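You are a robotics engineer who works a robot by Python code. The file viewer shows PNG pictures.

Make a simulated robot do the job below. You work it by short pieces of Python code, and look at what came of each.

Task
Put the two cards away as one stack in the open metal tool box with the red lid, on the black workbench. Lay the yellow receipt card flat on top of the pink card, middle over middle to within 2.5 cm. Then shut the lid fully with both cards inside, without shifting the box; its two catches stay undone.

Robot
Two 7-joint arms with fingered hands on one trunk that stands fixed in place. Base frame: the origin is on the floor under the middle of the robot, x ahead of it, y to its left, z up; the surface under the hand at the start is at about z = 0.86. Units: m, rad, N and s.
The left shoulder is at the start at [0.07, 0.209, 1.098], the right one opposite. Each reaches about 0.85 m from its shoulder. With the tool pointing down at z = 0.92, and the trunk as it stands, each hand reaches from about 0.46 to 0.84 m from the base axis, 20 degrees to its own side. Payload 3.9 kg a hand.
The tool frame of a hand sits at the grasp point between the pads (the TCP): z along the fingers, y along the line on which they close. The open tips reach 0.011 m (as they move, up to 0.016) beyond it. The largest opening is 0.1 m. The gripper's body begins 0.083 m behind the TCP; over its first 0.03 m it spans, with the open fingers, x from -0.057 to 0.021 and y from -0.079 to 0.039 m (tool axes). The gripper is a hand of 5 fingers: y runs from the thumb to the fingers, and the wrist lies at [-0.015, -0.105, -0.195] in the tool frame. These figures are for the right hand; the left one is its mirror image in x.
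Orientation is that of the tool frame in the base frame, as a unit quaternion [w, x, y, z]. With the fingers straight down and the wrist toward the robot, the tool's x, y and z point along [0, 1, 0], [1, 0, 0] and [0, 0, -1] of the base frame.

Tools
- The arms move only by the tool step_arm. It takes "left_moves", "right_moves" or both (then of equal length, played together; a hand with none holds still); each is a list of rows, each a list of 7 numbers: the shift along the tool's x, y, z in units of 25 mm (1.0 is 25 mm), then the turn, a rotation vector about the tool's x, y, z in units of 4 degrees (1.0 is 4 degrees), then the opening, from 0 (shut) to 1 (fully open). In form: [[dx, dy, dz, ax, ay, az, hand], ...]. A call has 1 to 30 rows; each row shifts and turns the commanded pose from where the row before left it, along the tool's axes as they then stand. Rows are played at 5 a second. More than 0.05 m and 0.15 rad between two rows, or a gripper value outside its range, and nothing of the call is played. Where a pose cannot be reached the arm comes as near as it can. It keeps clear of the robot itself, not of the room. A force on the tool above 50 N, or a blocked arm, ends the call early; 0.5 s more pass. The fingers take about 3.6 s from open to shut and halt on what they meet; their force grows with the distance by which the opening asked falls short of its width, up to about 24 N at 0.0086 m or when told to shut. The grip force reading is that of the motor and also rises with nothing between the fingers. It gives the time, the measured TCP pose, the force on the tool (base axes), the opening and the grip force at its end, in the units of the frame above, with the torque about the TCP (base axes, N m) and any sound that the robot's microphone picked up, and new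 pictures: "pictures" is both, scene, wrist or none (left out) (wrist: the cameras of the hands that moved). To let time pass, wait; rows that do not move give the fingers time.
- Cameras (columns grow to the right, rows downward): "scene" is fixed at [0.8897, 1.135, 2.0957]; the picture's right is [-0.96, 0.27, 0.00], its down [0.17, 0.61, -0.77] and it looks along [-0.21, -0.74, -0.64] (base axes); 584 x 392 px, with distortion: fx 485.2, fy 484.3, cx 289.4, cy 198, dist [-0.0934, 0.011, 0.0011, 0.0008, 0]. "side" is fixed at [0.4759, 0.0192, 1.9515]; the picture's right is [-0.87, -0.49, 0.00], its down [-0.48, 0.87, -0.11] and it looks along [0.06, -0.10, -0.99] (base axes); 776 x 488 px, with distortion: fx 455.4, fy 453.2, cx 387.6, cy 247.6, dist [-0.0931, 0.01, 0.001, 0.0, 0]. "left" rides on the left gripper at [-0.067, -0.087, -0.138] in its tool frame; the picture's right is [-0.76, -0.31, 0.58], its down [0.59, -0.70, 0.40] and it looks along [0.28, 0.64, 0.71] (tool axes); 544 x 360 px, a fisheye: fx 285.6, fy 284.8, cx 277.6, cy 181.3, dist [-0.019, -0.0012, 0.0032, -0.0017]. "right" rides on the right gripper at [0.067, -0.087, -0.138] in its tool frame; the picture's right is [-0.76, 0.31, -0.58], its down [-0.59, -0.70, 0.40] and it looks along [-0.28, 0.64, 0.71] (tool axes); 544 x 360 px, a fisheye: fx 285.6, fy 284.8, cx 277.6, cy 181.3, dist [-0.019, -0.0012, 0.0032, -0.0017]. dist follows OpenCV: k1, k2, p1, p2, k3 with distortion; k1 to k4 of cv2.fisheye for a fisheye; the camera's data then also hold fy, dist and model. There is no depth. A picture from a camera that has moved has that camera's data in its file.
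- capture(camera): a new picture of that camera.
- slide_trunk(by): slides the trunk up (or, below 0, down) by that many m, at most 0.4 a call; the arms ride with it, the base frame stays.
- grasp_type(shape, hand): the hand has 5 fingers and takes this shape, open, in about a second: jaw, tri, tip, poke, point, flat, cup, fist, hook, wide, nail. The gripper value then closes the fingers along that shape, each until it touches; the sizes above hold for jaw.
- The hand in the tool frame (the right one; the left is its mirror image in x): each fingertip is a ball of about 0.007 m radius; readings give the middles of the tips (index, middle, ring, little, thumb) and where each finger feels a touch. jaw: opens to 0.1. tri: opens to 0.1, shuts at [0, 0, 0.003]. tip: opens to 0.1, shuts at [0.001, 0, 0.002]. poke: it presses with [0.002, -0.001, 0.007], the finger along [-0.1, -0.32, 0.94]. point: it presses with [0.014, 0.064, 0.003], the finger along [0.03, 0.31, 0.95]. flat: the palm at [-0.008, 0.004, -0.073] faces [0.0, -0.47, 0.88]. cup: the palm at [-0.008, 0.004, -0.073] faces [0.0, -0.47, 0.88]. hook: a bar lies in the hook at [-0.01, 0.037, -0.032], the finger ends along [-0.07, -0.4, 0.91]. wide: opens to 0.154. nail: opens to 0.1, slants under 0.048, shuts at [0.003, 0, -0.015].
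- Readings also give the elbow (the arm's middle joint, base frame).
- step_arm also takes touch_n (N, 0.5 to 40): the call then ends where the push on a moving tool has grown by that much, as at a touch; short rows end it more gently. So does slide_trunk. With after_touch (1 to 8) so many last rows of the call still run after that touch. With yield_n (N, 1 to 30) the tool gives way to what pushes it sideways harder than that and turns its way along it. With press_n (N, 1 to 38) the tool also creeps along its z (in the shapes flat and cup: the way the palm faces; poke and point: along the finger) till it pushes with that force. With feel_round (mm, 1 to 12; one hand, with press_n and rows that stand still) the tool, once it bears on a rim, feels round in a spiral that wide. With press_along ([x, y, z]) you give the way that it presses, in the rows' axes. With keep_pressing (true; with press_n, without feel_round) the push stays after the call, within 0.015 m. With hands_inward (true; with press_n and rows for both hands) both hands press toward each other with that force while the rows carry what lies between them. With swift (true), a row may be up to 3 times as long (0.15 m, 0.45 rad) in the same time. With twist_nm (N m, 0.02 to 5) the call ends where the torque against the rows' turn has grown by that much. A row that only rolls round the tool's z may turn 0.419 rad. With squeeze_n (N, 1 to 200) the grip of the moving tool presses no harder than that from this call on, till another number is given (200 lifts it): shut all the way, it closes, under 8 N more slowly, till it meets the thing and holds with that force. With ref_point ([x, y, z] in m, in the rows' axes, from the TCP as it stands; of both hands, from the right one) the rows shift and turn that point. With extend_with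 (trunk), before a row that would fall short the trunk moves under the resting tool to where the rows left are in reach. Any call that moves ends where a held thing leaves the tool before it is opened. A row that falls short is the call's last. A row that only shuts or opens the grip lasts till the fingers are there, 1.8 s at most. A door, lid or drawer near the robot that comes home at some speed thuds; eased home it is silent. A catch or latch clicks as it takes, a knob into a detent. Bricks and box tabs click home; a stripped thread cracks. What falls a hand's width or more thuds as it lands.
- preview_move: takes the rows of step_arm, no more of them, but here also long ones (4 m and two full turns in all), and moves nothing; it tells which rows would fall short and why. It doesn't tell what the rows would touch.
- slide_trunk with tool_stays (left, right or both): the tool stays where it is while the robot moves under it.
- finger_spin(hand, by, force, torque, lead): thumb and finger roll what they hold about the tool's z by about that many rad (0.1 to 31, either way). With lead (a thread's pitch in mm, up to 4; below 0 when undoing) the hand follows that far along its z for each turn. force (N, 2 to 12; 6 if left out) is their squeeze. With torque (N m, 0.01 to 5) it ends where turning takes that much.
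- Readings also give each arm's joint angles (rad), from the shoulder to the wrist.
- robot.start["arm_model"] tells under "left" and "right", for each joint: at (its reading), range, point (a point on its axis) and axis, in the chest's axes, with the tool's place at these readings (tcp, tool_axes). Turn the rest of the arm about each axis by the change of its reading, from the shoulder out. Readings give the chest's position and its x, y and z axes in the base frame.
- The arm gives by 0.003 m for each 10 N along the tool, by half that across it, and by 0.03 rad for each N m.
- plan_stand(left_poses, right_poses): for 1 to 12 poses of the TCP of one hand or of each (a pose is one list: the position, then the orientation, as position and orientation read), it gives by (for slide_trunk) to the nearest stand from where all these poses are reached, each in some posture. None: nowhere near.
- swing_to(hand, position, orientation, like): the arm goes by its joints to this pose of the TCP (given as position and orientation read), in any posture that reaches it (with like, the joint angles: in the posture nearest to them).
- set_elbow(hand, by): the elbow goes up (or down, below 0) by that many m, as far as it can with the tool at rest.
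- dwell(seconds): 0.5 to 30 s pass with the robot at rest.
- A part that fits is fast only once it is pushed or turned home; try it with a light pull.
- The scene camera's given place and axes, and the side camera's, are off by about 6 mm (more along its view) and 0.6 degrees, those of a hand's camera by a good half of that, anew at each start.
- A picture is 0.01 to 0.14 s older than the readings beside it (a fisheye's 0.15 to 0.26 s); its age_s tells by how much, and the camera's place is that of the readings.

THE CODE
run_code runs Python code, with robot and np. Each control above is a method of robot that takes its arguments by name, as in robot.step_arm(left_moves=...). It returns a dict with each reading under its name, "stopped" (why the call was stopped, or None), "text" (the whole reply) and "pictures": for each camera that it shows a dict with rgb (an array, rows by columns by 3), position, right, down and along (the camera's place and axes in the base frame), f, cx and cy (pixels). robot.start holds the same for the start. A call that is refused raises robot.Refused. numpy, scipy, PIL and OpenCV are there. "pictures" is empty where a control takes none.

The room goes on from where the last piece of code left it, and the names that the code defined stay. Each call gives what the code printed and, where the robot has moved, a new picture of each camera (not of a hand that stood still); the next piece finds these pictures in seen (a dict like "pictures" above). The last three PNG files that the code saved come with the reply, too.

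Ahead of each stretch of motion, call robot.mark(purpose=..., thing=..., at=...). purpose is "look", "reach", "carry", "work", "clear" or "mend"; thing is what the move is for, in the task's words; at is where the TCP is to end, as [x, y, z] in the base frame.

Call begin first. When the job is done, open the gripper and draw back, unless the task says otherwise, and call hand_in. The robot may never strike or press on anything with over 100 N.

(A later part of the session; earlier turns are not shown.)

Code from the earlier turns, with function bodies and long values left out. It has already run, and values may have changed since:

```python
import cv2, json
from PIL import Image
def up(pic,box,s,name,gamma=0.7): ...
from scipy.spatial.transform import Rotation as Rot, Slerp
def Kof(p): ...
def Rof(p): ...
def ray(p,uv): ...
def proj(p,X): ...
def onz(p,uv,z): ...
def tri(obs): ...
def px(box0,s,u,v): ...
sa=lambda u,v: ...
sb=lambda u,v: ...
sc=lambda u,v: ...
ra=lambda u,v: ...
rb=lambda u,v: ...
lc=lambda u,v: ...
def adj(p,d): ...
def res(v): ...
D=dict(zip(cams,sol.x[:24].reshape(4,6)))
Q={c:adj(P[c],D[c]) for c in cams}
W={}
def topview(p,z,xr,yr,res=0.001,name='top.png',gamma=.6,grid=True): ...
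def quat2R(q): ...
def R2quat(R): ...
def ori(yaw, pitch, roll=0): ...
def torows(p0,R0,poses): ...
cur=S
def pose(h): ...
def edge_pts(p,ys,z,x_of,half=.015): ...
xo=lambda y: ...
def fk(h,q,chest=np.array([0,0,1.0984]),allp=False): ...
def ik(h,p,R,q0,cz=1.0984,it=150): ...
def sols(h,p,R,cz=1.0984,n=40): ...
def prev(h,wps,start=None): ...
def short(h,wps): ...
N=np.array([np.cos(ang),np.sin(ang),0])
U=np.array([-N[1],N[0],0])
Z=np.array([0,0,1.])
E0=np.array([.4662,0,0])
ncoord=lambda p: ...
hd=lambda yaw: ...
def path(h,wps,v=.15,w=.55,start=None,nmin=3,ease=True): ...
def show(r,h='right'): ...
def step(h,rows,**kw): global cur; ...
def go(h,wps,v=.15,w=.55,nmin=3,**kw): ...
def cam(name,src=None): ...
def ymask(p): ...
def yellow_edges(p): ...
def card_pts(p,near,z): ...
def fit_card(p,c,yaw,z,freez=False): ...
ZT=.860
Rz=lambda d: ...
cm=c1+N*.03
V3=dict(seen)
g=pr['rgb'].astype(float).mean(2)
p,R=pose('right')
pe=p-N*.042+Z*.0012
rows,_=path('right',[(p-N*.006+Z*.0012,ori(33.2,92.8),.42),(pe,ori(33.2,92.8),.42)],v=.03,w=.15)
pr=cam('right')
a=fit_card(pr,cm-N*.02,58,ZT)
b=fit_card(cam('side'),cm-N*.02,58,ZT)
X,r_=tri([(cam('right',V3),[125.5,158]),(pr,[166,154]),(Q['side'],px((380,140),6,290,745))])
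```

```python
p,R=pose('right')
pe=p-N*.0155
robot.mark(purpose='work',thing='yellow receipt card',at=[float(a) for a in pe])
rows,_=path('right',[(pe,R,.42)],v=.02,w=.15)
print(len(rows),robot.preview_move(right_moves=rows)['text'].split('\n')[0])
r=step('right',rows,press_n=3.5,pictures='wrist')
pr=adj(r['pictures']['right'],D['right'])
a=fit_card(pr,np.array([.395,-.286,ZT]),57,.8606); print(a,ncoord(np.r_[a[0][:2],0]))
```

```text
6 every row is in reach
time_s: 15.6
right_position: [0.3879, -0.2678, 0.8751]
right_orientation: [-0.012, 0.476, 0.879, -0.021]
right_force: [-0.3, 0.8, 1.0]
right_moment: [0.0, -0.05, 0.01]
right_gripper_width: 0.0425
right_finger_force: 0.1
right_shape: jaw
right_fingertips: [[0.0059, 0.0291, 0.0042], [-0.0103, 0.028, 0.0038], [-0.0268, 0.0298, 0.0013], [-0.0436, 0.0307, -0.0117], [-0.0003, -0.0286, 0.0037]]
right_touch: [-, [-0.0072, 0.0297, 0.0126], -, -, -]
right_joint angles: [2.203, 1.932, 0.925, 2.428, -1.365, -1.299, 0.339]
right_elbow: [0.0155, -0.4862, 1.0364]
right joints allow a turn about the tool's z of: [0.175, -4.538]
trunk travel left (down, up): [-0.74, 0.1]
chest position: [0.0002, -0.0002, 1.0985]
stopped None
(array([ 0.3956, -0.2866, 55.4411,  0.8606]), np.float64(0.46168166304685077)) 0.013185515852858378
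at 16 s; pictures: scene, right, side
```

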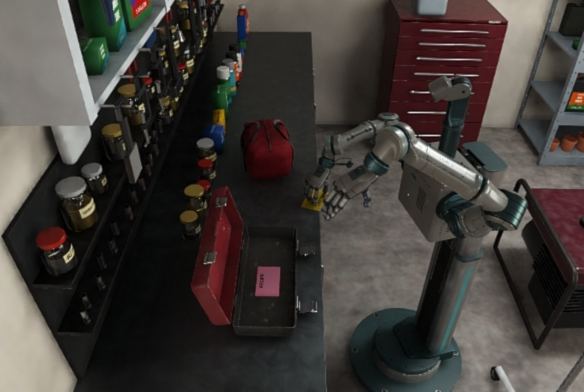

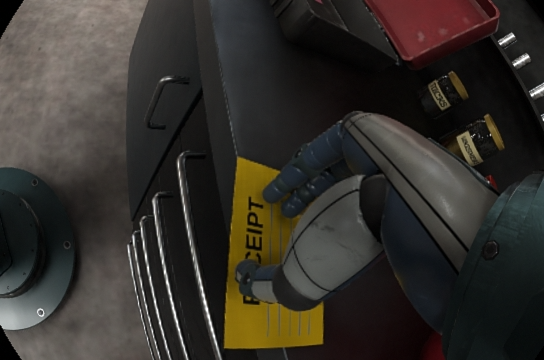

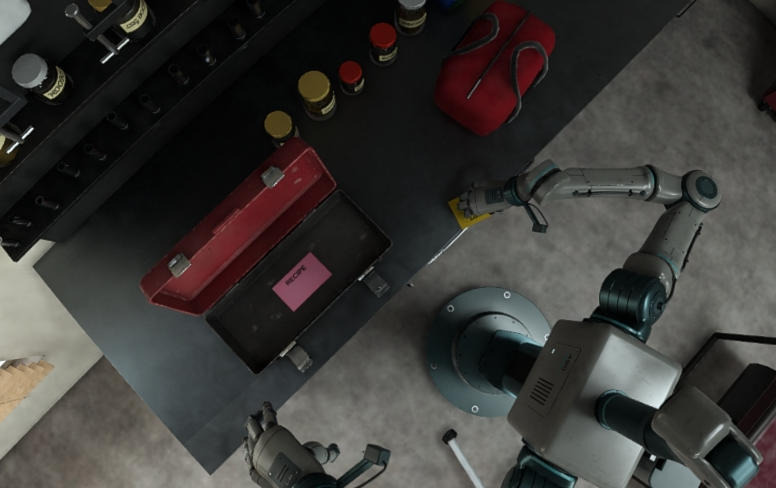

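```python
V5=dict(seen)
ZC=.8606
cc=np.array([.3956,-.2866,ZC]); cyaw=55.4
Pg=cc-hd(cyaw)*.0475+hd(cyaw+90)*.0225
print(Pg,ncoord(Pg)+.0023)
p,R=pose('right')
def plan(yw,pt,ym):
    h=hd(yw)
    return [(p+Z*.015-hd(55)*.004,ori(35,90),.42),(Pg-h*.012+Z*.04,ori(ym,62),.38),(Pg-h*.043+Z*.016,ori(ym,30),.34),(Pg-h*.047+Z*.003,ori(yw,pt),.3)]
for yw in(32,38):
  for pt in(0,5,10):
    for ym in(40,48):
        h=hd(yw); w=plan(yw,pt,ym); rows,ps=path('right',w,v=.08,w=.45)
        w2=w+[(Pg-h*.003,ori(yw,pt),.3),(Pg+Z*.06,ori(yw,pt+8),0),([.54,-.1,1.04],ori(50,45),0),([.66,.08,.99],ori(60,55),0),([.66,.08,.955],ori(60,55),0)]
        print(yw,pt,ym,len(rows),robot.preview_move(right_moves=rows)['text'].split('\n')[0][:120],'|',short('right',w2)[:140])
rows,ps=path('right',plan(36,5,45),v=.08,w=.45)
q=np.array(cur['right_joint angles'])
for a,b,g in ps:
    q,e=ik('right',a,b,q); print(q.round(2),round(e,4),fk('right',q,allp=True)[2][[3,5]].ravel().round(2))
```

```text
[ 0.3501 -0.3129  0.8606] -0.020718784859995384
32 0 40 21 every row is in reach | every row is in reach
32 0 48 22 every row is in reach | every row is in reach
32 5 40 20 every row is in reach | every row is in reach
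32 5 48 21 every row is in reach | every row is in reach
32 10 40 19 every row is in reach | every row is in reach
32 10 48 21 every row is in reach | every row is in reach
38 0 40 21 every row is in reach | every row is in reach
38 0 48 22 every row is in reach | every row is in reach
38 5 40 20 every row is in reach | every row is in reach
38 5 48 21 every row is in reach | every row is in reach
38 10 40 19 every row is in reach | every row is in reach
38 10 48 20 every row is in reach | every row is in reach
[ 2.21  1.94  0.94  2.44 -1.35 -1.3   0.32] 0.0001 [ 0.01 -0.49  1.03  0.31 -0.34  1.08]
[ 2.22  1.99  0.96  2.44 -1.3  -1.31  0.27] 0.0 [ 0.01 -0.48  1.03  0.31 -0.34  1.09]
[ 2.23  2.08  0.97  2.45 -1.26 -1.3   0.14] 0.0 [-0.01 -0.47  1.01  0.3  -0.36  1.08]
[ 2.23  2.2   0.98  2.45 -1.19 -1.3  -0.02] 0.0 [-0.04 -0.46  0.99  0.28 -0.38  1.07]
[ 2.24  2.32  1.    2.43 -1.1  -1.31 -0.18] 0.0 [-0.06 -0.44  0.97  0.26 -0.4   1.07]
[ 2.25  2.43  1.01  2.41 -0.99 -1.34 -0.34] 0.0 [-0.08 -0.42  0.96  0.25 -0.42  1.05]
[ 2.27  2.52  1.01  2.37 -0.88 -1.37 -0.47] 0.0 [-0.09 -0.4   0.95  0.23 -0.44  1.04]
[ 2.22  2.56  1.03  2.34 -0.76 -1.35 -0.63] 0.0 [-0.1  -0.39  0.95  0.22 -0.46  1.02]
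[ 2.12  2.55  1.04  2.3  -0.62 -1.27 -0.82] 0.0 [-0.11 -0.39  0.97  0.21 -0.47  1.01]
[ 2.05  2.56  1.03  2.26 -0.48 -1.24 -0.99] 0.0 [-0.12 -0.39  0.98  0.2  -0.48  0.99]
[ 2.    2.55  1.    2.21 -0.33 -1.23 -1.16] 0.0 [-0.13 -0.39  0.99  0.19 -0.49  0.97]
[ 1.98  2.56  0.95  2.16 -0.2  -1.25 -1.29] 0.0 [-0.13 -0.39  0.99  0.18 -0.5   0.94]
[ 1.97  2.55  0.9   2.11 -0.07 -1.29 -1.41] 0.0 [-0.13 -0.39  0.99  0.18 -0.5   0.92]
[ 1.99  2.56  0.84  2.06  0.03 -1.33 -1.49] 0.0 [-0.13 -0.39  0.99  0.17 -0.51  0.9 ]
[ 1.99  2.55  0.79  2.03  0.12 -1.36 -1.58] 0.0 [-0.13 -0.39  0.99  0.17 -0.5   0.87]
[ 2.01  2.56  0.73  1.99  0.21 -1.41 -1.65] 0.0 [-0.13 -0.38  0.98  0.16 -0.5   0.85]
[ 2.03  2.55  0.67  1.95  0.31 -1.45 -1.72] 0.0 [-0.13 -0.38  0.98  0.16 -0.5   0.83]
[ 2.06  2.56  0.61  1.92  0.4  -1.5  -1.78] 0.0 [-0.12 -0.38  0.97  0.16 -0.49  0.81]
[ 2.08  2.55  0.55  1.88  0.49 -1.55 -1.84] 0.0 [-0.12 -0.38  0.96  0.16 -0.48  0.79]
[ 2.11  2.56  0.5   1.86  0.55 -1.59 -1.88] 0.0 [-0.12 -0.38  0.96  0.16 -0.48  0.78]
[ 2.12  2.56  0.48  1.85  0.58 -1.61 -1.9 ] 0.0002 [-0.12 -0.38  0.96  0.16 -0.47  0.78]
at 16 s; pictures: scene, side
```

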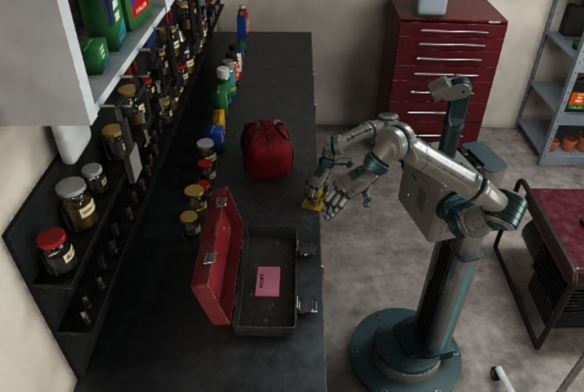

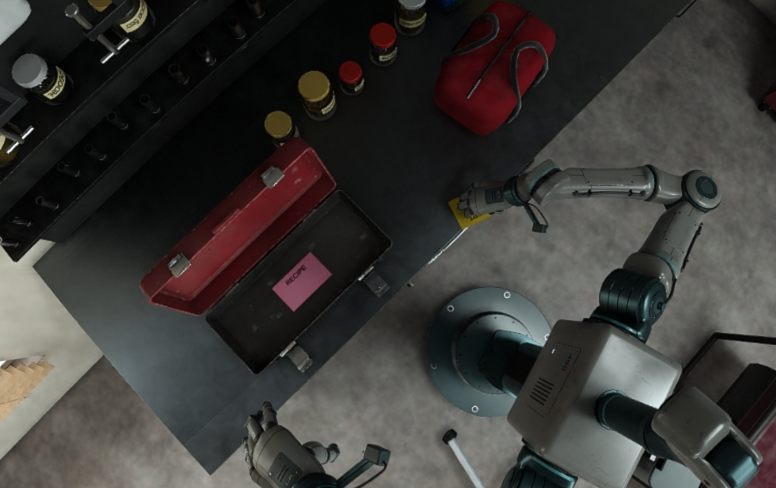

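```python
yw,pt=33,4; h=hd(yw)
p,R=pose('right')
w=[(p+Z*.018-hd(55)*.004,ori(36,90),.42),(Pg-h*.014+Z*.046,ori(42,62),.38),(Pg-h*.046+Z*.022,ori(40,30),.34),(Pg-h*.048+Z*.003,ori(yw,pt),.3)]
rows,ps=path('right',w,v=.08,w=.45)
def dcard(x):
    d=x-cc; return np.linalg.norm([max(abs(d@hd(cyaw))-.0635,0),max(abs(d@hd(cyaw+90))-.0381,0),d[2]])
cl=[]
for a,b,g in ps:
    o=g*.05+.008
    sp=[([0,-o,.003],.011),([.002,-o-.018,-.02],.013),([.003,-.05,-.06],.02),([.006,o,.004],.009),([-.011,o,.004],.009),([-.027,o,.001],.009)]
    cl.append(min(dcard(a+b@np.array(s))-r_ for s,r_ in sp))
print(np.round(cl,3))
t=robot.preview_move(right_moves=rows)['text'].split('\n')[0]; print(t)
if t.startswith('every') and min(cl[2:])>.008:
    robot.mark(purpose='reach',thing='yellow receipt card',at=[float(a) for a in Pg-h*.003])
    r=step('right',rows)
```

```text
[0.006 0.017 0.021 0.022 0.023 0.022 0.023 0.025 0.026 0.026 0.026 0.026 0.026 0.026 0.025 0.024 0.023 0.023 0.023 0.023 0.023]
every row is in reach
time_s: 20.2
right_position: [0.3094, -0.3416, 0.8657]
right_orientation: [0.324, 0.35, 0.644, 0.598]
right_force: [-1.2, 0.1, -0.6]
right_moment: [-0.05, 0.02, 0.03]
right_gripper_width: 0.03
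right_finger_force: 0.0
right_shape: jaw
right_fingertips: [[0.0053, 0.0221, 0.0044], [-0.0101, 0.024, 0.0042], [-0.0271, 0.0235, 0.0016], [-0.0427, 0.0233, -0.0104], [-0.0001, -0.0234, 0.0027]]
right_joint angles: [2.026, 2.459, 0.438, 1.868, 0.744, -1.627, -2.051]
right_elbow: [-0.11, -0.403, 0.9804]
right joints allow a turn about the tool's z of: [1.745, -2.094]
trunk travel left (down, up): [-0.74, 0.1]
chest position: [-0.0005, 0.0002, 1.0981]
stopped None
at 20 s; pictures: scene, right, side
```

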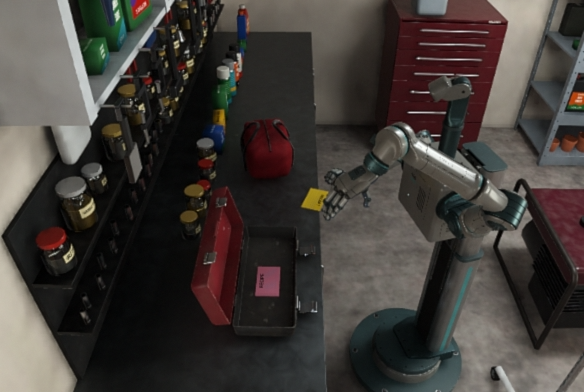

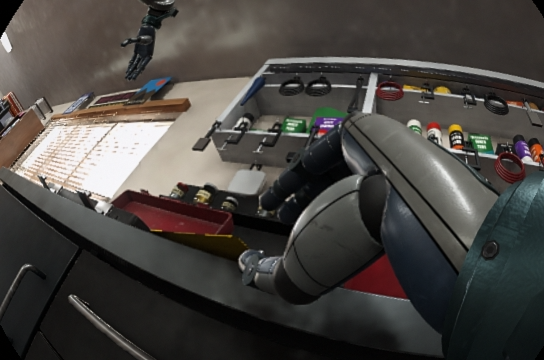

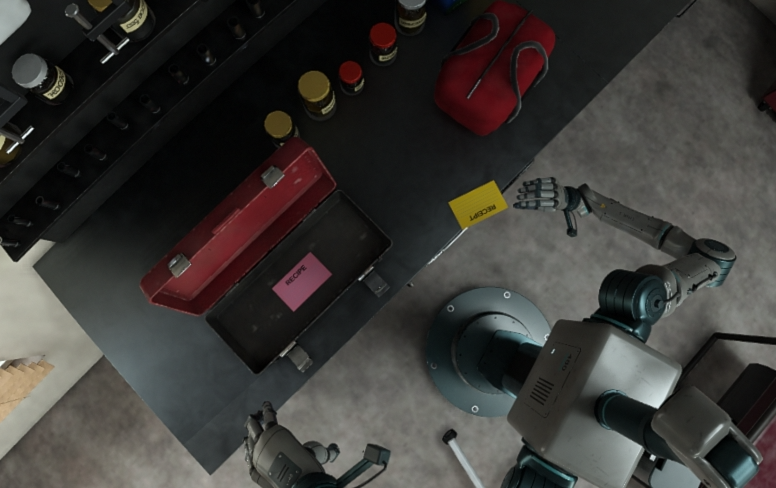

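```python
V6=dict(seen)
def corners(c,yaw): return np.array([c+hd(yaw)*a*.0635+hd(yaw+90)*b*.0381 for a,b in((1,1),(-1,1),(-1,-1),(1,-1))])
def overlay(pic,box,s,name,pts,gamma=.6):
    up(pic,box,s,name,gamma); im=np.array(Image.open(name))
    for X,col in pts:
        for uv in np.atleast_2d(proj(pic,X)):
            cv2.circle(im,(int((uv[0]-box[0]+.5)*s),int((uv[1]-box[1]+.5)*s)),4,col,-1)
    Image.fromarray(im).save(name)
p,R=pose('right'); tips=p+np.array(cur['right_fingertips'])@R.T; print(tips,R)
edge=np.array([E0-N*.0023+U*s+Z*.86 for s in np.arange(-.55,-.2,.02)])
pts=[(corners(cc,cyaw),(255,0,0)),(tips,(0,255,0)),(edge,(0,255,255)),(Pg,(255,0,255))]
overlay(cam('right'),(130,150,340,320),6,'a.png',pts)
overlay(cam('side'),(435,150,595,260),7,'b.png',pts)
print(fit_card(cam('side'),cc,cyaw,ZC))
```

```text
[[ 0.3116 -0.3339  0.8874]
 [ 0.3199 -0.3468  0.8893]
 [ 0.327  -0.3625  0.889 ]
 [ 0.3254 -0.3821  0.8897]
 [ 0.3102 -0.3411  0.8422]] [[-0.545   0.0633  0.8361]
 [ 0.8385  0.0396  0.5435]
 [ 0.0013  0.9972 -0.0747]]
(array([ 0.3966, -0.2852, 55.3157,  0.8606]), np.float64(0.9894736842105263))
at 20 s; pictures: a.png, b.png
```

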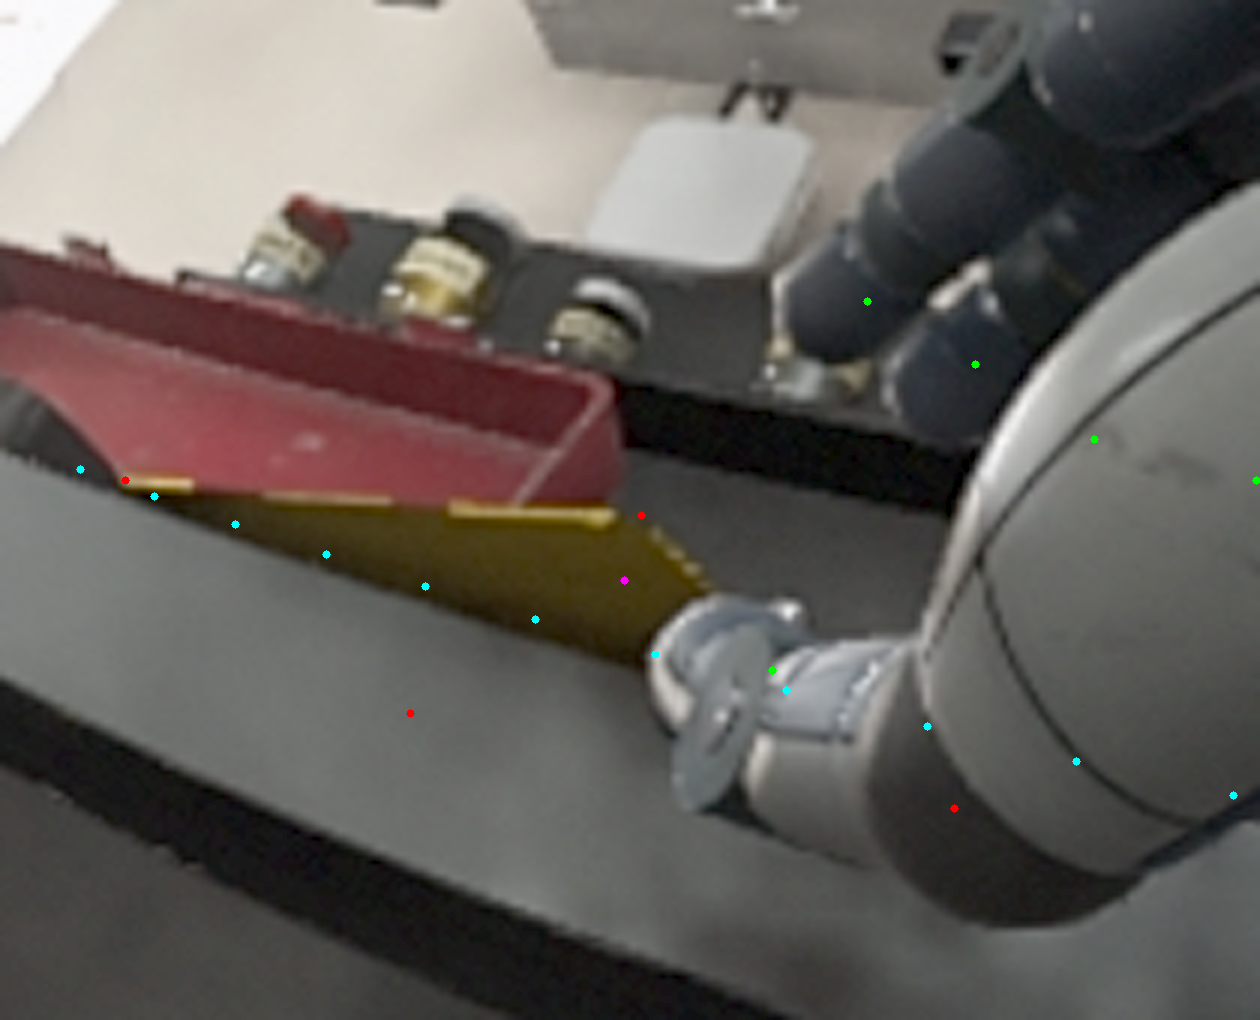

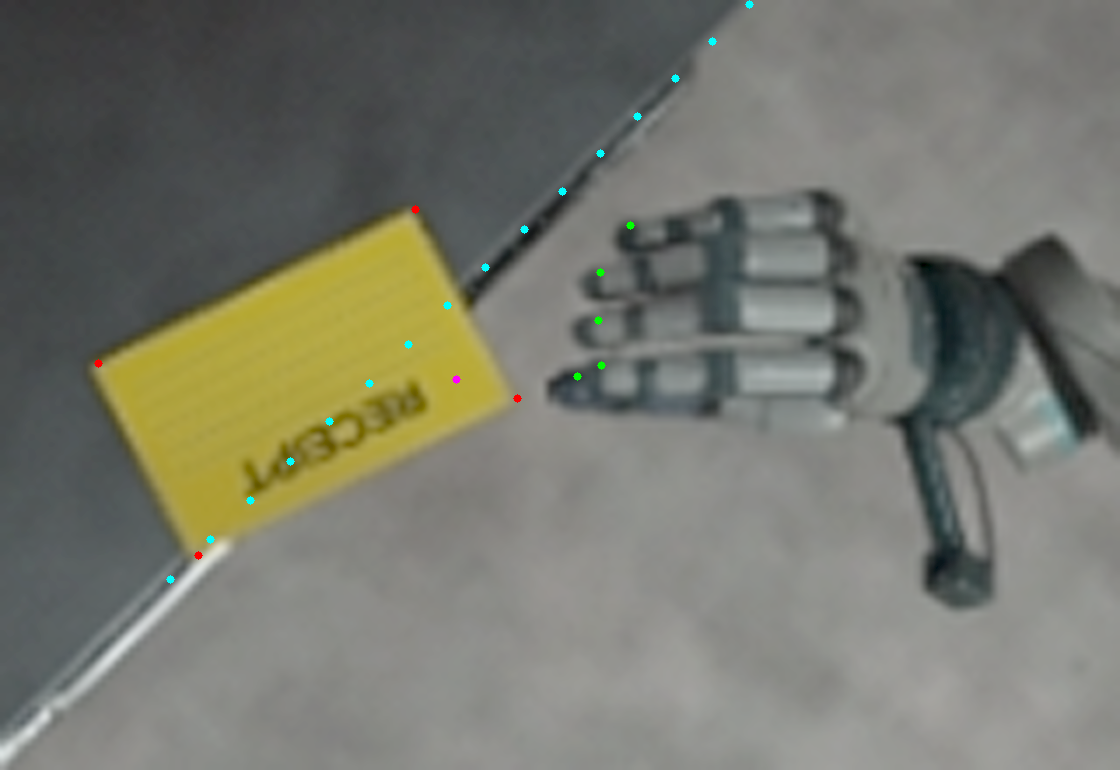

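```python
Rg=ori(33,3)
tg=Pg-Rg[:,0]*.002; tg[2]=ZC+.0008
r=go('right',[(tg,Rg,.22)],v=.03,touch_n=4.0,pictures='wrist')
p,R=pose('right'); print(p-tg)
overlay(adj(r['pictures']['right'],D['right']),(130,130,340,320),6,'a.png',[(corners(cc,cyaw),(255,0,0)),(Pg,(255,0,255))])
```

```text
time_s: 22.8
right_position: [0.3504, -0.3153, 0.86]
right_orientation: [0.329, 0.345, 0.637, 0.606]
right_force: [-0.1, 0.6, 0.6]
right_moment: [0.02, 0.02, -0.01]
right_gripper_width: 0.0221
right_finger_force: 0.0
right_shape: jaw
right_fingertips: [[0.006, 0.0188, 0.0037], [-0.0108, 0.0182, 0.0041], [-0.0263, 0.0186, -0.0004], [-0.0431, 0.0208, -0.011], [0.001, -0.0191, 0.0038]]
right_joint angles: [2.136, 2.307, 0.271, 1.859, 0.85, -1.56, -2.238]
right_elbow: [-0.072, -0.4281, 0.9748]
right joints allow a turn about the tool's z of: [1.745, -2.269]
trunk travel left (down, up): [-0.74, 0.1]
chest position: [-0.0004, 0.0002, 1.098]
stopped None
[-0.0008 -0.0007 -0.0014]
at 23 s; pictures: scene, right, side, a.png
```

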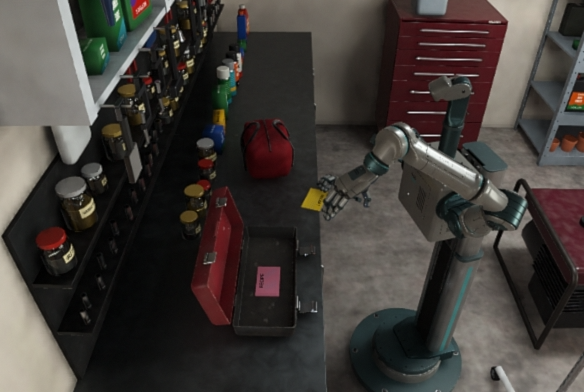

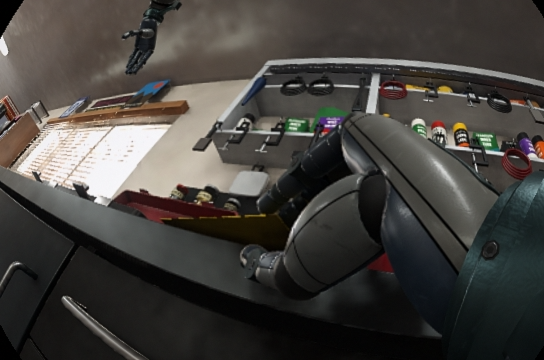

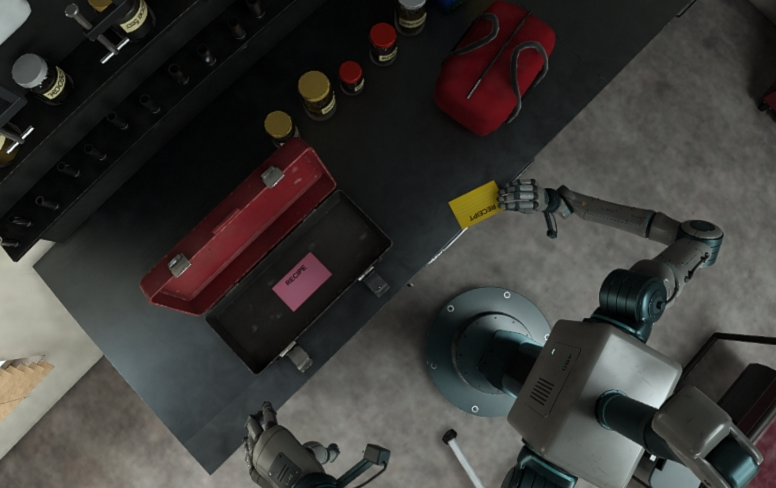

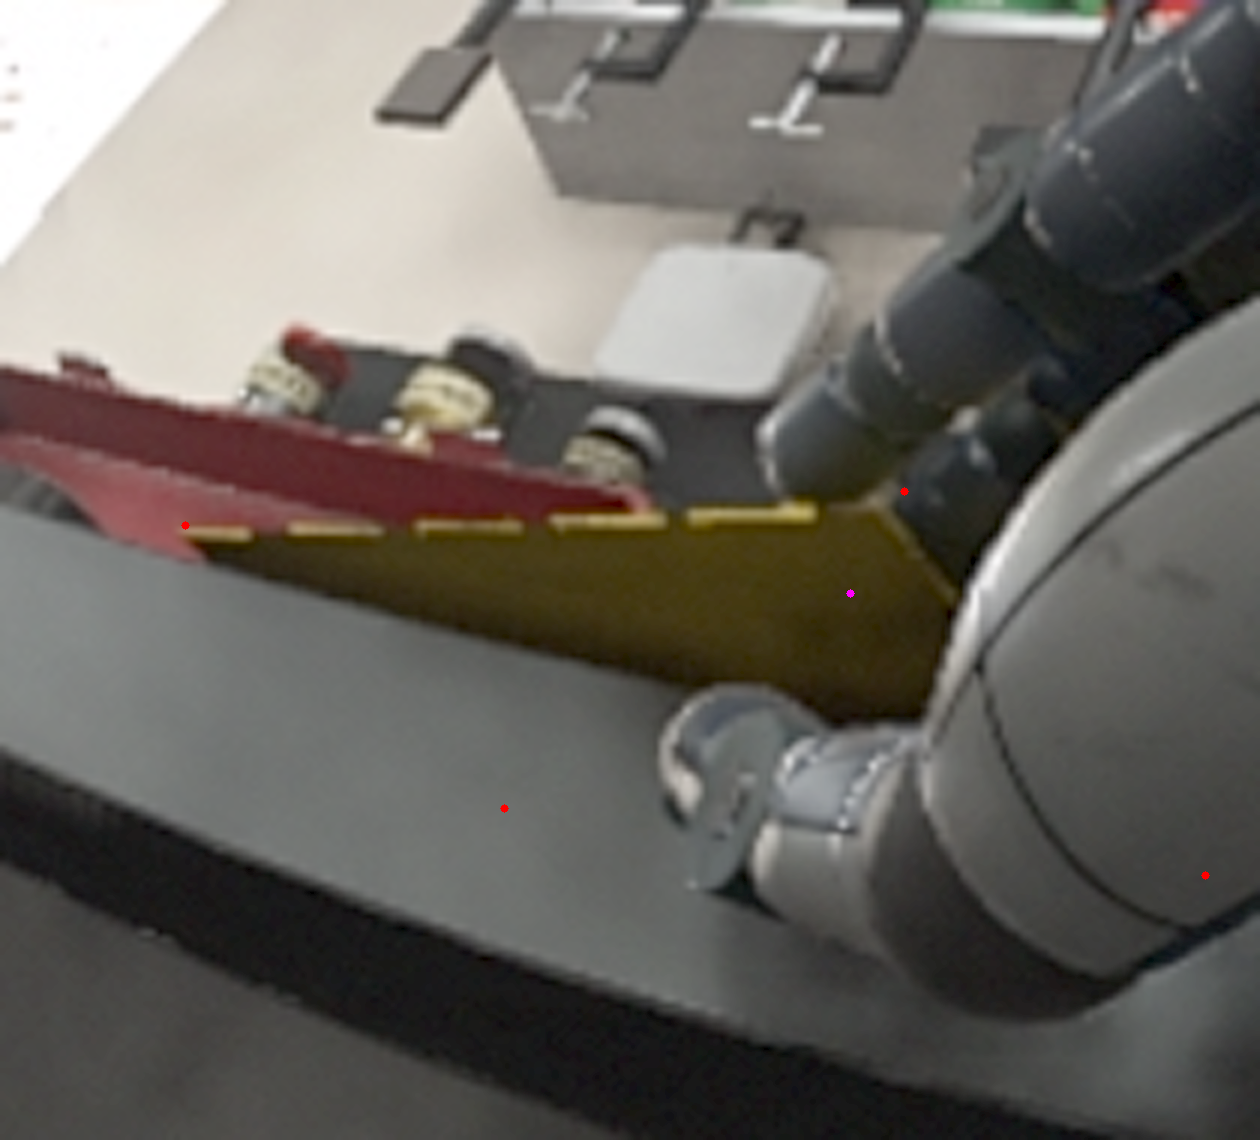

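```python
V7=dict(seen)
p,R=pose('right'); tips=p+np.array(cur['right_fingertips'])@R.T
down=tips.copy(); down[:,2]=ZC
overlay(cam('side'),(440,160,550,240),10,'b.png',[(corners(cc,cyaw),(255,0,0)),(tips[:4],(0,255,0)),(down,(0,0,255))])
for t in down: d=t-cc; print(round(.0635+d@hd(cyaw),4),round(.0381-d@hd(cyaw+90),4),round(ncoord(t)+.0023,4))
print(tri([(cam('right',V7),px((130,130),6,878,506))," ".join([]) or (cam('right',V6),px((130,150),6,625,514)),(cam('right',V5),[224.5,348.5])]),corners(cc,cyaw)[1])
```

```text
0.0208 0.0134 -0.0213
0.0147 0.0291 -0.0083
0.0047 0.0417 0.0005
-0.0114 0.0533 0.0065
0.0172 0.0174 -0.0187
(array([ 0.3288, -0.3163,  0.8598]), [array([ 2.1, -1.2]), array([1., 1.]), array([-1.9, -2.5])]) [ 0.3282 -0.3172  0.8606]
at 23 s; pictures: b.png
```

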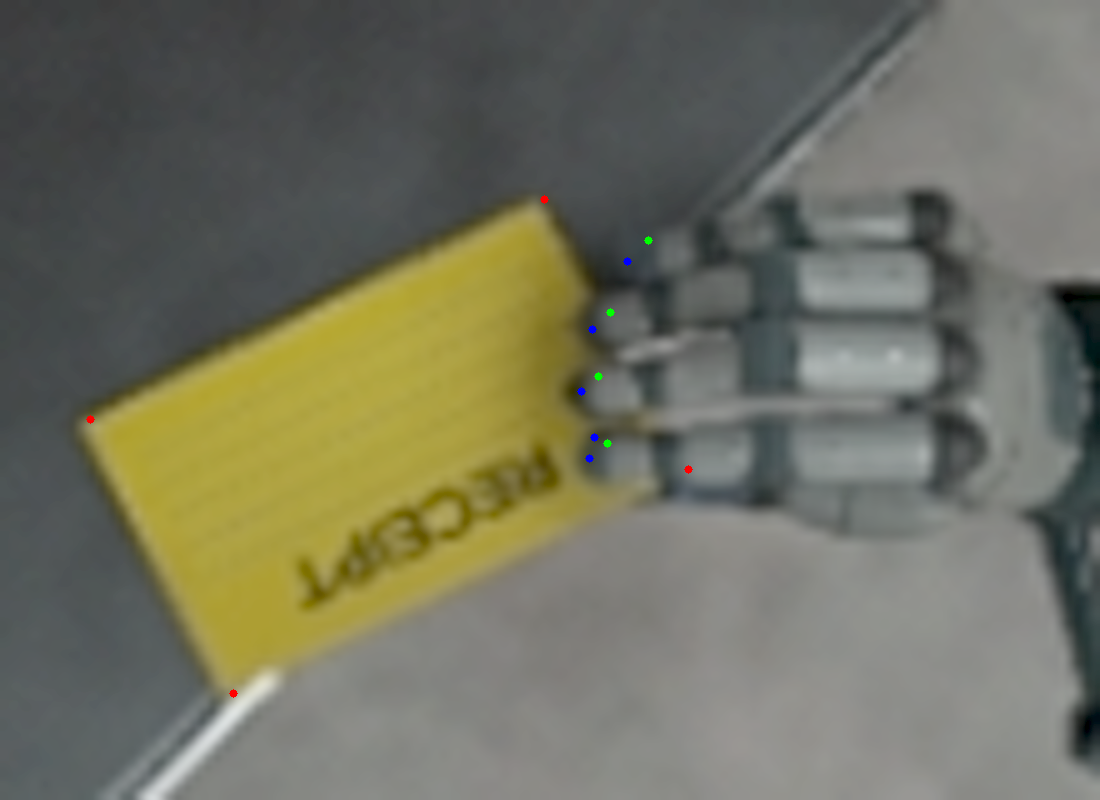

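```python
rows=[[-.02,.03,.02,0,0,0,.16],[-.02,.03,0,0,0,0,.10],[0,0,0,0,0,0,.05],[0,0,0,0,0,0,0.],[0,0,0,0,0,0,0.]]
r=step('right',rows,squeeze_n=10,pictures='wrist')
cp=robot.capture(camera='right'); print(cp.keys())
overlay(adj(cp['pictures']['right'],D['right']),(130,130,340,320),6,'a.png',[(corners(cc,cyaw),(255,0,0)),(Pg,(255,0,255))])
```

```text
time_s: 25.4
right_position: [0.3503, -0.3161, 0.8609]
right_orientation: [0.329, 0.344, 0.637, 0.607]
right_force: [-0.2, -0.4, 1.4]
right_mean force: [0.16, -0.54, 0.54]
right_moment: [-0.03, -0.01, -0.02]
right_gripper_width: 0.0001
right_finger_force: 9.5
right_shape: jaw
right_fingertips: [[0.0058, 0.0071, 0.0019], [-0.0096, 0.0067, 0.0042], [-0.0266, 0.0061, -0.0001], [-0.0435, 0.0059, -0.0124], [-0.0004, -0.0056, 0.0022]]
right_touch: [[0.0064, 0.0023, 0.0033], [-0.01, 0.002, 0.0038], [-0.0274, 0.0008, 0.001], -, [0.0002, -0.0016, 0.001]]
right_joint angles: [2.136, 2.306, 0.274, 1.861, 0.85, -1.557, -2.239]
right_elbow: [-0.072, -0.4281, 0.9748]
right joints allow a turn about the tool's z of: [1.745, -2.269]
trunk travel left (down, up): [-0.74, 0.1]
chest position: [-0.0006, 0.0003, 1.098]
stopped None
dict_keys(['stopped', 'text', 'taken', 'pictures'])
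at 25 s; pictures: scene, right, side, a.png
```

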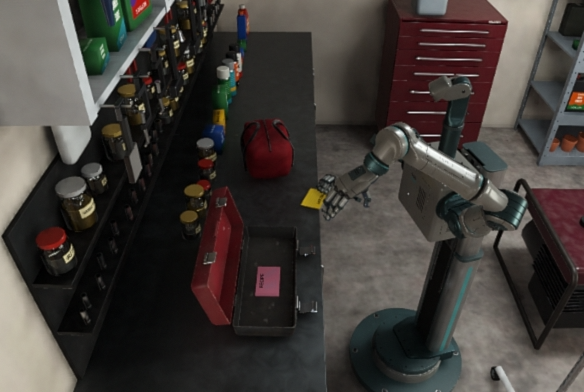

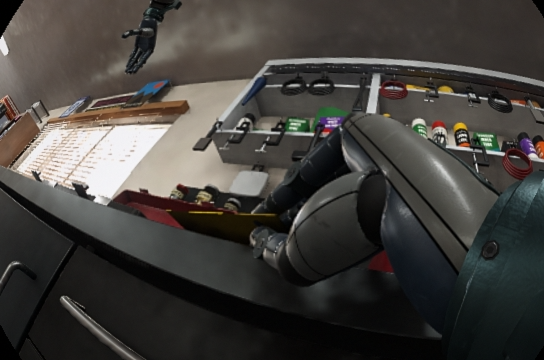

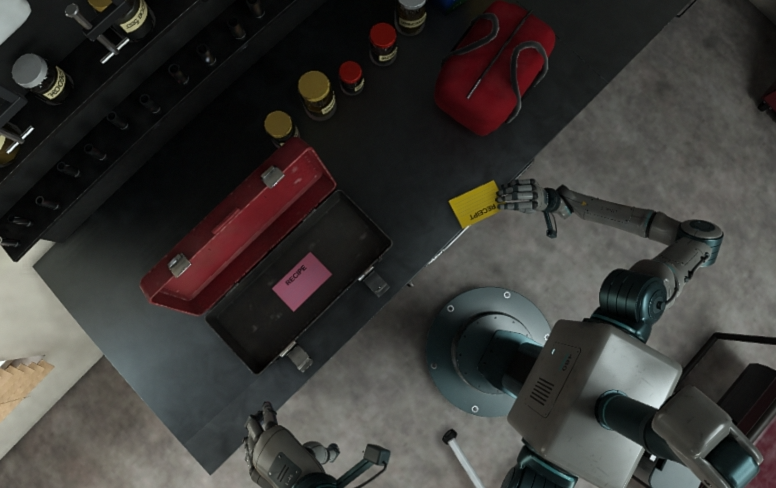

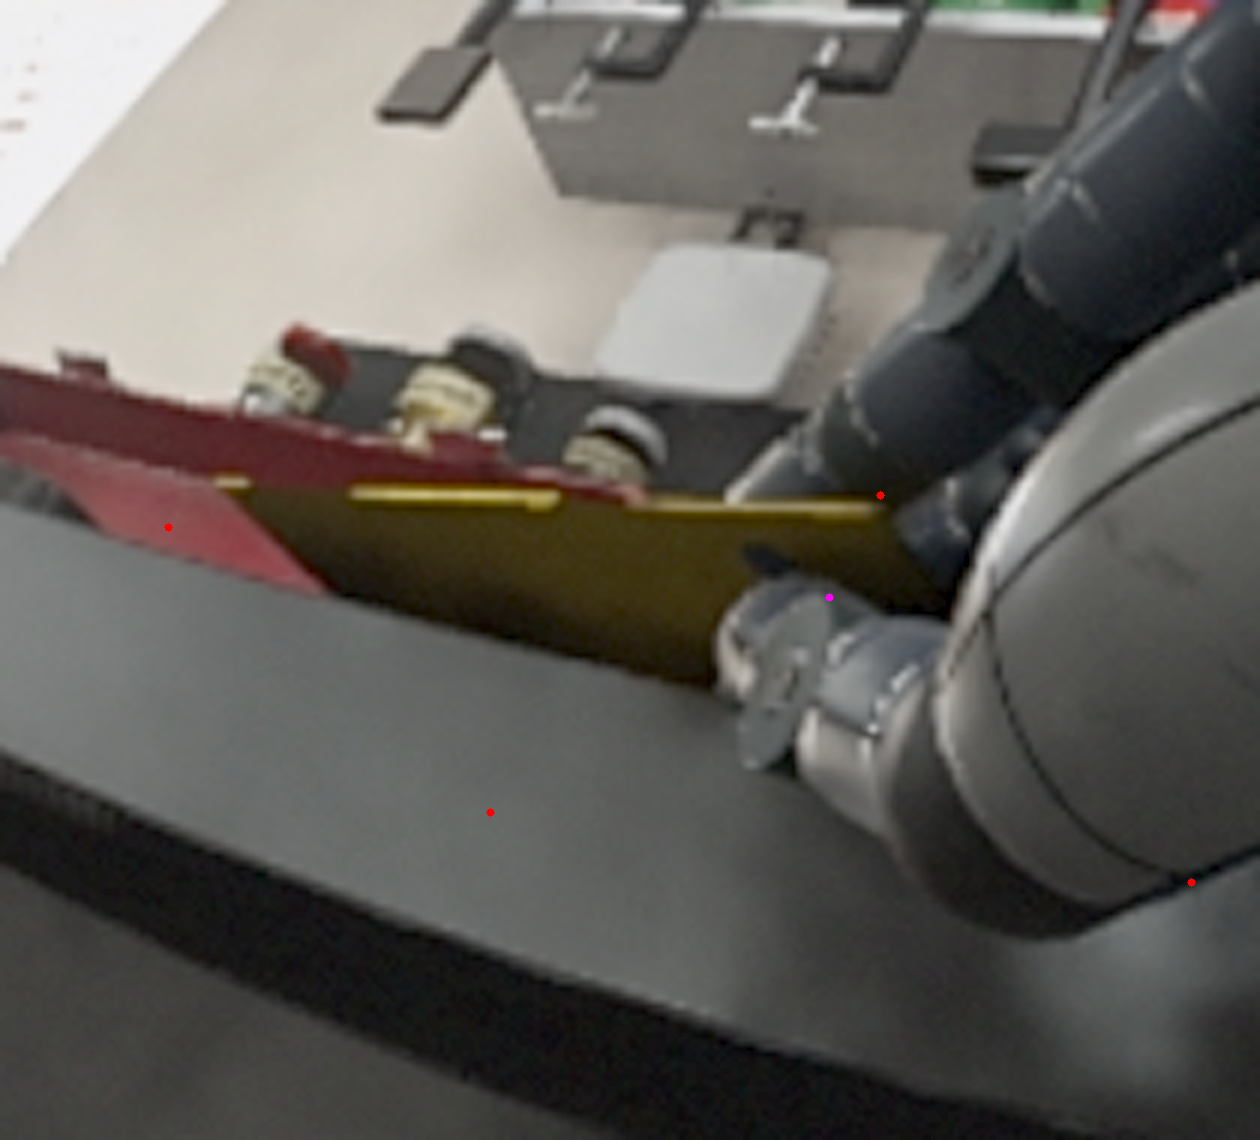

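```python
V8=dict(seen)
pk=np.array([.677,.086,.8635]); pyaw=73.5
Ry=lambda d:Rot.from_euler('y',d,degrees=True).as_matrix()
Rct=Ry(-22.4)  # tool axes in the card's axes
th=50; Rc=ori(pyaw,th); Rp=Rc@Rct
foot=pk+hd(pyaw)*.0605
tp=foot+Rc@np.array([.021,0,-.1135])
hov=tp+Z*.045
print(tp,Rp)
p,R=pose('right')
w=[(p+Z*.05-N*.004,ori(33,7),0),([.42,-.235,1.03],ori(38,34,-6),0),([.58,-.03,1.05],ori(66,48)@Rct,0),(hov,Rp,0)]
rows,ps=path('right',w,v=.14,w=.45)
print(len(rows),robot.preview_move(right_moves=rows)['text'].split('\n')[0])
print(short('right',w+[(tp,Rp,0),(tp-hd(pyaw)*.05-Z*.02,Rp,.3)]))
ucoord=lambda x:(np.array(x)-E0)@U
print('box',[(round(ncoord(W[k]),3),round(ucoord(W[k]),3),round(W[k][2],3)) for k in W if k[:3] in('rim','lid','cat','kee')])
CC=(corners(cc,cyaw)-p)@R
q=np.array(cur['right_joint angles'])
for a,b,g in ps:
    q,e=ik('right',a,b,q)
    cm_=a+b@[.067,-.087,-.138]; wr=a+b@[-.015,-.105,-.195]; C=a+CC@b.T; lo=C[np.argmin(C[:,2])]
    f=lambda x:np.round([ncoord(x),ucoord(x),x[2]],3)
    print('cam',f(cm_),'wrist',f(wr),'card',f(lo),q.round(1),round(e,3))
```

```text
[0.6533 0.08   0.9504] [[-0.8169  0.2176  0.5342]
 [ 0.4974  0.7345  0.4616]
 [-0.2919  0.6428 -0.7082]]
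24 right hand would fall short: row 14 (row 14: joint 3 at its end (1 is at the shoulder); short by 0.023 m and 0.035 rad; another posture of the arm reaches the last pose; with extend_with the robot looks for a place from which the rows are in reach)
right hand would fall short: row 3 (row 3: the arm can't take that pose from this posture; short by 0.126 m and 0.157 rad; another posture of the arm reaches the last pose; with extend_with the robot looks for a place from which the rows are in reach)
box [(np.float64(0.268), np.float64(0.359), np.float64(0.91)), (np.float64(0.269), np.float64(-0.073), np.float64(0.906)), (np.float64(0.09), np.float64(-0.074), np.float64(0.906)), (np.float64(0.089), np.float64(0.36), np.float64(0.91)), (np.float64(0.323), np.float64(0.361), np.float64(1.089)), (np.float64(0.323), np.float64(-0.072), np.float64(1.091)), (np.float64(0.277), np.float64(0.36), np.float64(0.918)), (np.float64(0.278), np.float64(-0.074), np.float64(0.918)), (np.float64(0.367), np.float64(0.357), np.float64(1.082)), (np.float64(0.369), np.float64(-0.069), np.float64(1.079)), (np.float64(0.338), np.float64(-0.014), np.float64(0.95)), (np.float64(0.349), np.float64(-0.026), np.float64(0.99)), (np.float64(0.022), np.float64(0.003), np.float64(0.889)), (np.float64(0.021), np.float64(0.037), np.float64(0.892)), (np.float64(0.019), np.float64(0.252), np.float64(0.887)), (np.float64(0.02), np.float64(0.285), np.float64(0.884)), (np.float64(0.314), np.float64(0.002), np.float64(1.102)), (np.float64(0.314), np.float64(0.039), np.float64(1.102))]
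cam [-0.167 -0.401  0.792] wrist [-0.143 -0.499  0.777] card [ 0.068 -0.247  0.869] [ 2.1  2.3  0.3  1.9  0.9 -1.5 -2.2] 0.0
cam [-0.171 -0.402  0.815] wrist [-0.147 -0.5    0.802] card [ 0.066 -0.248  0.885] [ 2.   2.3  0.4  2.   0.8 -1.5 -2.3] 0.0
cam [-0.173 -0.405  0.848] wrist [-0.149 -0.503  0.838] card [ 0.065 -0.246  0.905] [ 1.8  2.3  0.6  2.1  0.8 -1.4 -2.3] 0.0
cam [-0.171 -0.404  0.884] wrist [-0.145 -0.502  0.879] card [ 0.066 -0.238  0.922] [ 1.7  2.3  0.7  2.2  0.8 -1.2 -2.3] 0.0
cam [-0.163 -0.398  0.923] wrist [-0.135 -0.496  0.926] card [ 0.07  -0.224  0.937] [ 1.6  2.3  0.9  2.3  0.7 -1.1 -2.2] 0.0
cam [-0.153 -0.386  0.963] wrist [-0.121 -0.482  0.972] card [ 0.075 -0.205  0.949] [ 1.6  2.3  1.1  2.4  0.7 -0.9 -2.2] 0.0
cam [-0.14  -0.37   0.998] wrist [-0.106 -0.464  1.014] card [ 0.082 -0.186  0.958] [ 1.5  2.3  1.3  2.4  0.6 -0.7 -2.1] 0.0
cam [-0.128 -0.351  1.022] wrist [-0.091 -0.443  1.044] card [ 0.09  -0.166  0.964] [ 1.5  2.2  1.4  2.5  0.5 -0.6 -2. ] 0.0
cam [-0.117 -0.332  1.033] wrist [-0.08  -0.422  1.059] card [ 0.098 -0.148  0.965] [ 1.4  2.1  1.5  2.5  0.5 -0.5 -2. ] 0.0
cam [-0.107 -0.31   1.041] wrist [-0.069 -0.4    1.071] card [ 0.107 -0.128  0.965] [ 1.4  2.   1.6  2.5  0.5 -0.4 -2. ] 0.0
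cam [-0.096 -0.287  1.048] wrist [-0.057 -0.375  1.081] card [ 0.118 -0.105  0.966] [ 1.4  1.9  1.7  2.4  0.4 -0.3 -2. ] 0.0
cam [-0.084 -0.262  1.053] wrist [-0.044 -0.348  1.09 ] card [ 0.128 -0.081  0.967] [ 1.2  1.8  1.9  2.4  0.3 -0.1 -2. ] 0.0
cam [-0.072 -0.236  1.058] wrist [-0.032 -0.321  1.098] card [ 0.139 -0.056  0.968] [ 0.8  1.7  2.3  2.4  0.1 -0.1 -1.8] 0.0
cam [-0.06  -0.21   1.061] wrist [-0.019 -0.293  1.104] card [ 0.15  -0.03   0.968] [ 0.6  1.5  2.6  2.3 -1.7 -0.2 -0.1] 0.0
cam [-0.047 -0.184  1.064] wrist [-0.006 -0.265  1.11 ] card [ 0.16  -0.003  0.969] [ 0.7  1.3  2.5  2.3 -1.8 -0.4  0. ] 0.0
cam [-0.035 -0.159  1.066] wrist [ 0.007 -0.237  1.114] card [0.17  0.024 0.969] [ 0.8  1.1  2.5  2.2 -1.8 -0.5  0.1] 0.0
cam [-0.024 -0.134  1.067] wrist [ 0.02  -0.211  1.117] card [0.104 0.062 0.969] [ 0.8  1.   2.4  2.1 -1.8 -0.6  0.1] 0.0
cam [-0.012 -0.111  1.068] wrist [ 0.032 -0.187  1.118] card [0.112 0.087 0.969] [ 0.9  0.9  2.4  2.1 -1.8 -0.6  0. ] 0.0
cam [-0.001 -0.088  1.064] wrist [ 0.045 -0.163  1.115] card [0.119 0.111 0.964] [ 0.9  0.8  2.4  2.  -1.8 -0.7 -0. ] 0.0
cam [ 0.01  -0.067  1.056] wrist [ 0.058 -0.14   1.108] card [0.125 0.135 0.955] [ 1.   0.7  2.3  1.9 -1.8 -0.7 -0.1] 0.0
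cam [ 0.021 -0.045  1.045] wrist [ 0.07  -0.116  1.097] card [0.13  0.159 0.942] [ 1.   0.6  2.3  1.8 -1.8 -0.6 -0.2] 0.0
cam [ 0.031 -0.024  1.032] wrist [ 0.083 -0.093  1.084] card [0.135 0.183 0.927] [ 1.   0.6  2.2  1.7 -1.8 -0.6 -0.2] 0.0
cam [ 0.039 -0.009  1.022] wrist [ 0.092 -0.078  1.075] card [0.138 0.198 0.917] [ 1.   0.5  2.2  1.6 -1.7 -0.6 -0.3] 0.0
cam [ 0.042 -0.002  1.018] wrist [ 0.096 -0.07   1.07 ] card [0.14  0.206 0.911] [ 1.   0.5  2.2  1.6 -1.7 -0.6 -0.4] 0.0
at 25 s; pictures: scene, side
```

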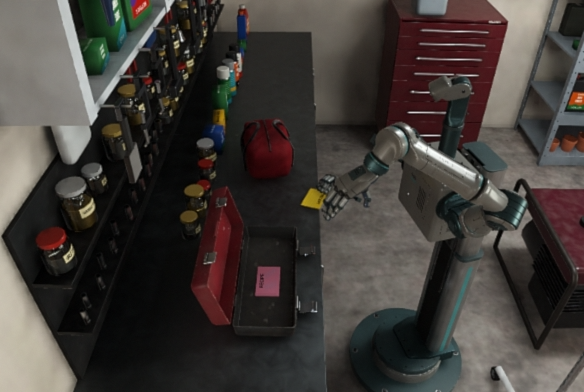

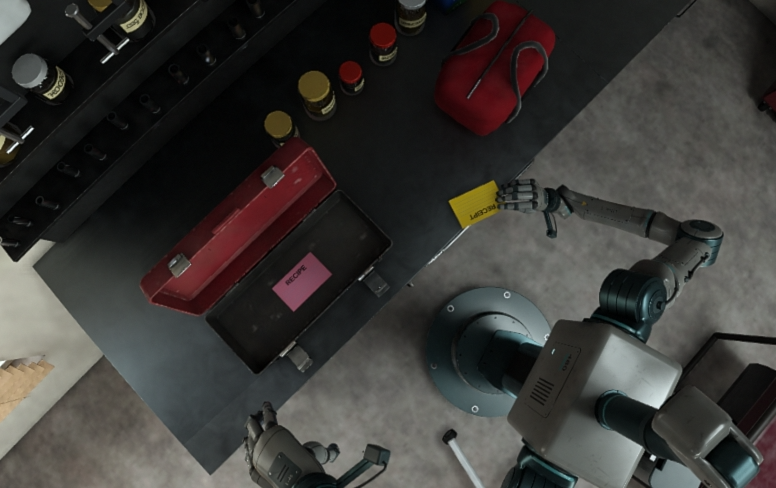

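```python
def simq(ps,h='right',verbose=False):
    q=np.array(cur[h+'_joint angles']); Qs=[q]; em=0
    for a,b,g in ps:
        q,e=ik(h,a,b,q,cur['chest position'][2]); Qs.append(q); em=max(em,e)
    Qs=np.array(Qs)
    if verbose: print(Qs.round(2))
    return 'minq6 %.2f maxdq %.2f err %.3f'%(np.abs(Qs[:,5]).min(),np.abs(np.diff(Qs,axis=0)).max(),em),Qs[-1].round(2),fk(h,Qs[-1],allp=True)[2][3].round(2)
cands={}
for y1,p1,y2,p2 in[(38,50,45,62),(45,55,55,65),(55,45,65,58),(50,60,50,70),(60,35,70,50),(33,20,40,35)]:
    w=[(p+Z*.05-N*.004,ori(35,10),0),([.43,-.25,1.04],ori(y1,p1),0),([.58,-.04,1.065],ori(y2,p2,-10),0),(hov,Rp,0)]
    rows,ps=path('right',w,v=.15,w=.5); cands[(y1,p1)]=w
    print(y1,p1,y2,p2,len(rows),robot.preview_move(right_moves=rows[:30])['text'].split('\n')[0][:130],'|',short('right',w+[(tp,Rp,0),(tp-hd(pyaw)*.05-Z*.02,Rp,.3)])[:100],simq(ps))
```

```text
38 50 45 62 25 every row is in reach | every row is in reach ('minq6 0.31 maxdq 1.06 err 0.000', array([ 0.96,  0.44,  2.31,  1.58, -1.72, -0.68, -0.38]), array([ 0.3 , -0.31,  0.96]))
45 55 55 65 26 every row is in reach | every row is in reach ('minq6 0.55 maxdq 0.49 err 0.000', array([ 0.96,  0.44,  2.3 ,  1.58, -1.72, -0.67, -0.38]), array([ 0.3 , -0.31,  0.96]))
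55 45 65 58 25 every row is in reach | every row is in reach ('minq6 0.42 maxdq 0.20 err 0.000', array([ 1.21,  0.58,  1.95,  1.58, -1.63, -0.42, -0.33]), array([ 0.31, -0.34,  1.02]))
50 60 50 70 27 every row is in reach | every row is in reach ('minq6 0.69 maxdq 0.44 err 0.000', array([ 0.95,  0.43,  2.32,  1.58, -1.72, -0.69, -0.38]), array([ 0.3 , -0.31,  0.96]))
60 35 70 50 24 every row is in reach | every row is in reach ('minq6 0.02 maxdq 0.21 err 0.000', array([ 1.69,  0.61,  1.34,  1.58, -0.79, -0.02, -0.98]), array([ 0.32, -0.35,  1.12]))
33 20 40 35 24 right hand would fall short: row 14 (row 14: joint 1 at its end (1 is at the shoulder); short by 0.012 m and 0.017 rad; another po | right hand would fall short: row 3 (row 3: joint 1, 7 at its end (1 is at the shoulder); short by 0. ('minq6 0.01 maxdq 2.41 err 0.015', array([ 1.76,  0.59,  1.25,  1.58,  1.26, -0.05, -2.95]), array([ 0.32, -0.35,  1.14]))
at 25 s; pictures: scene, side
```

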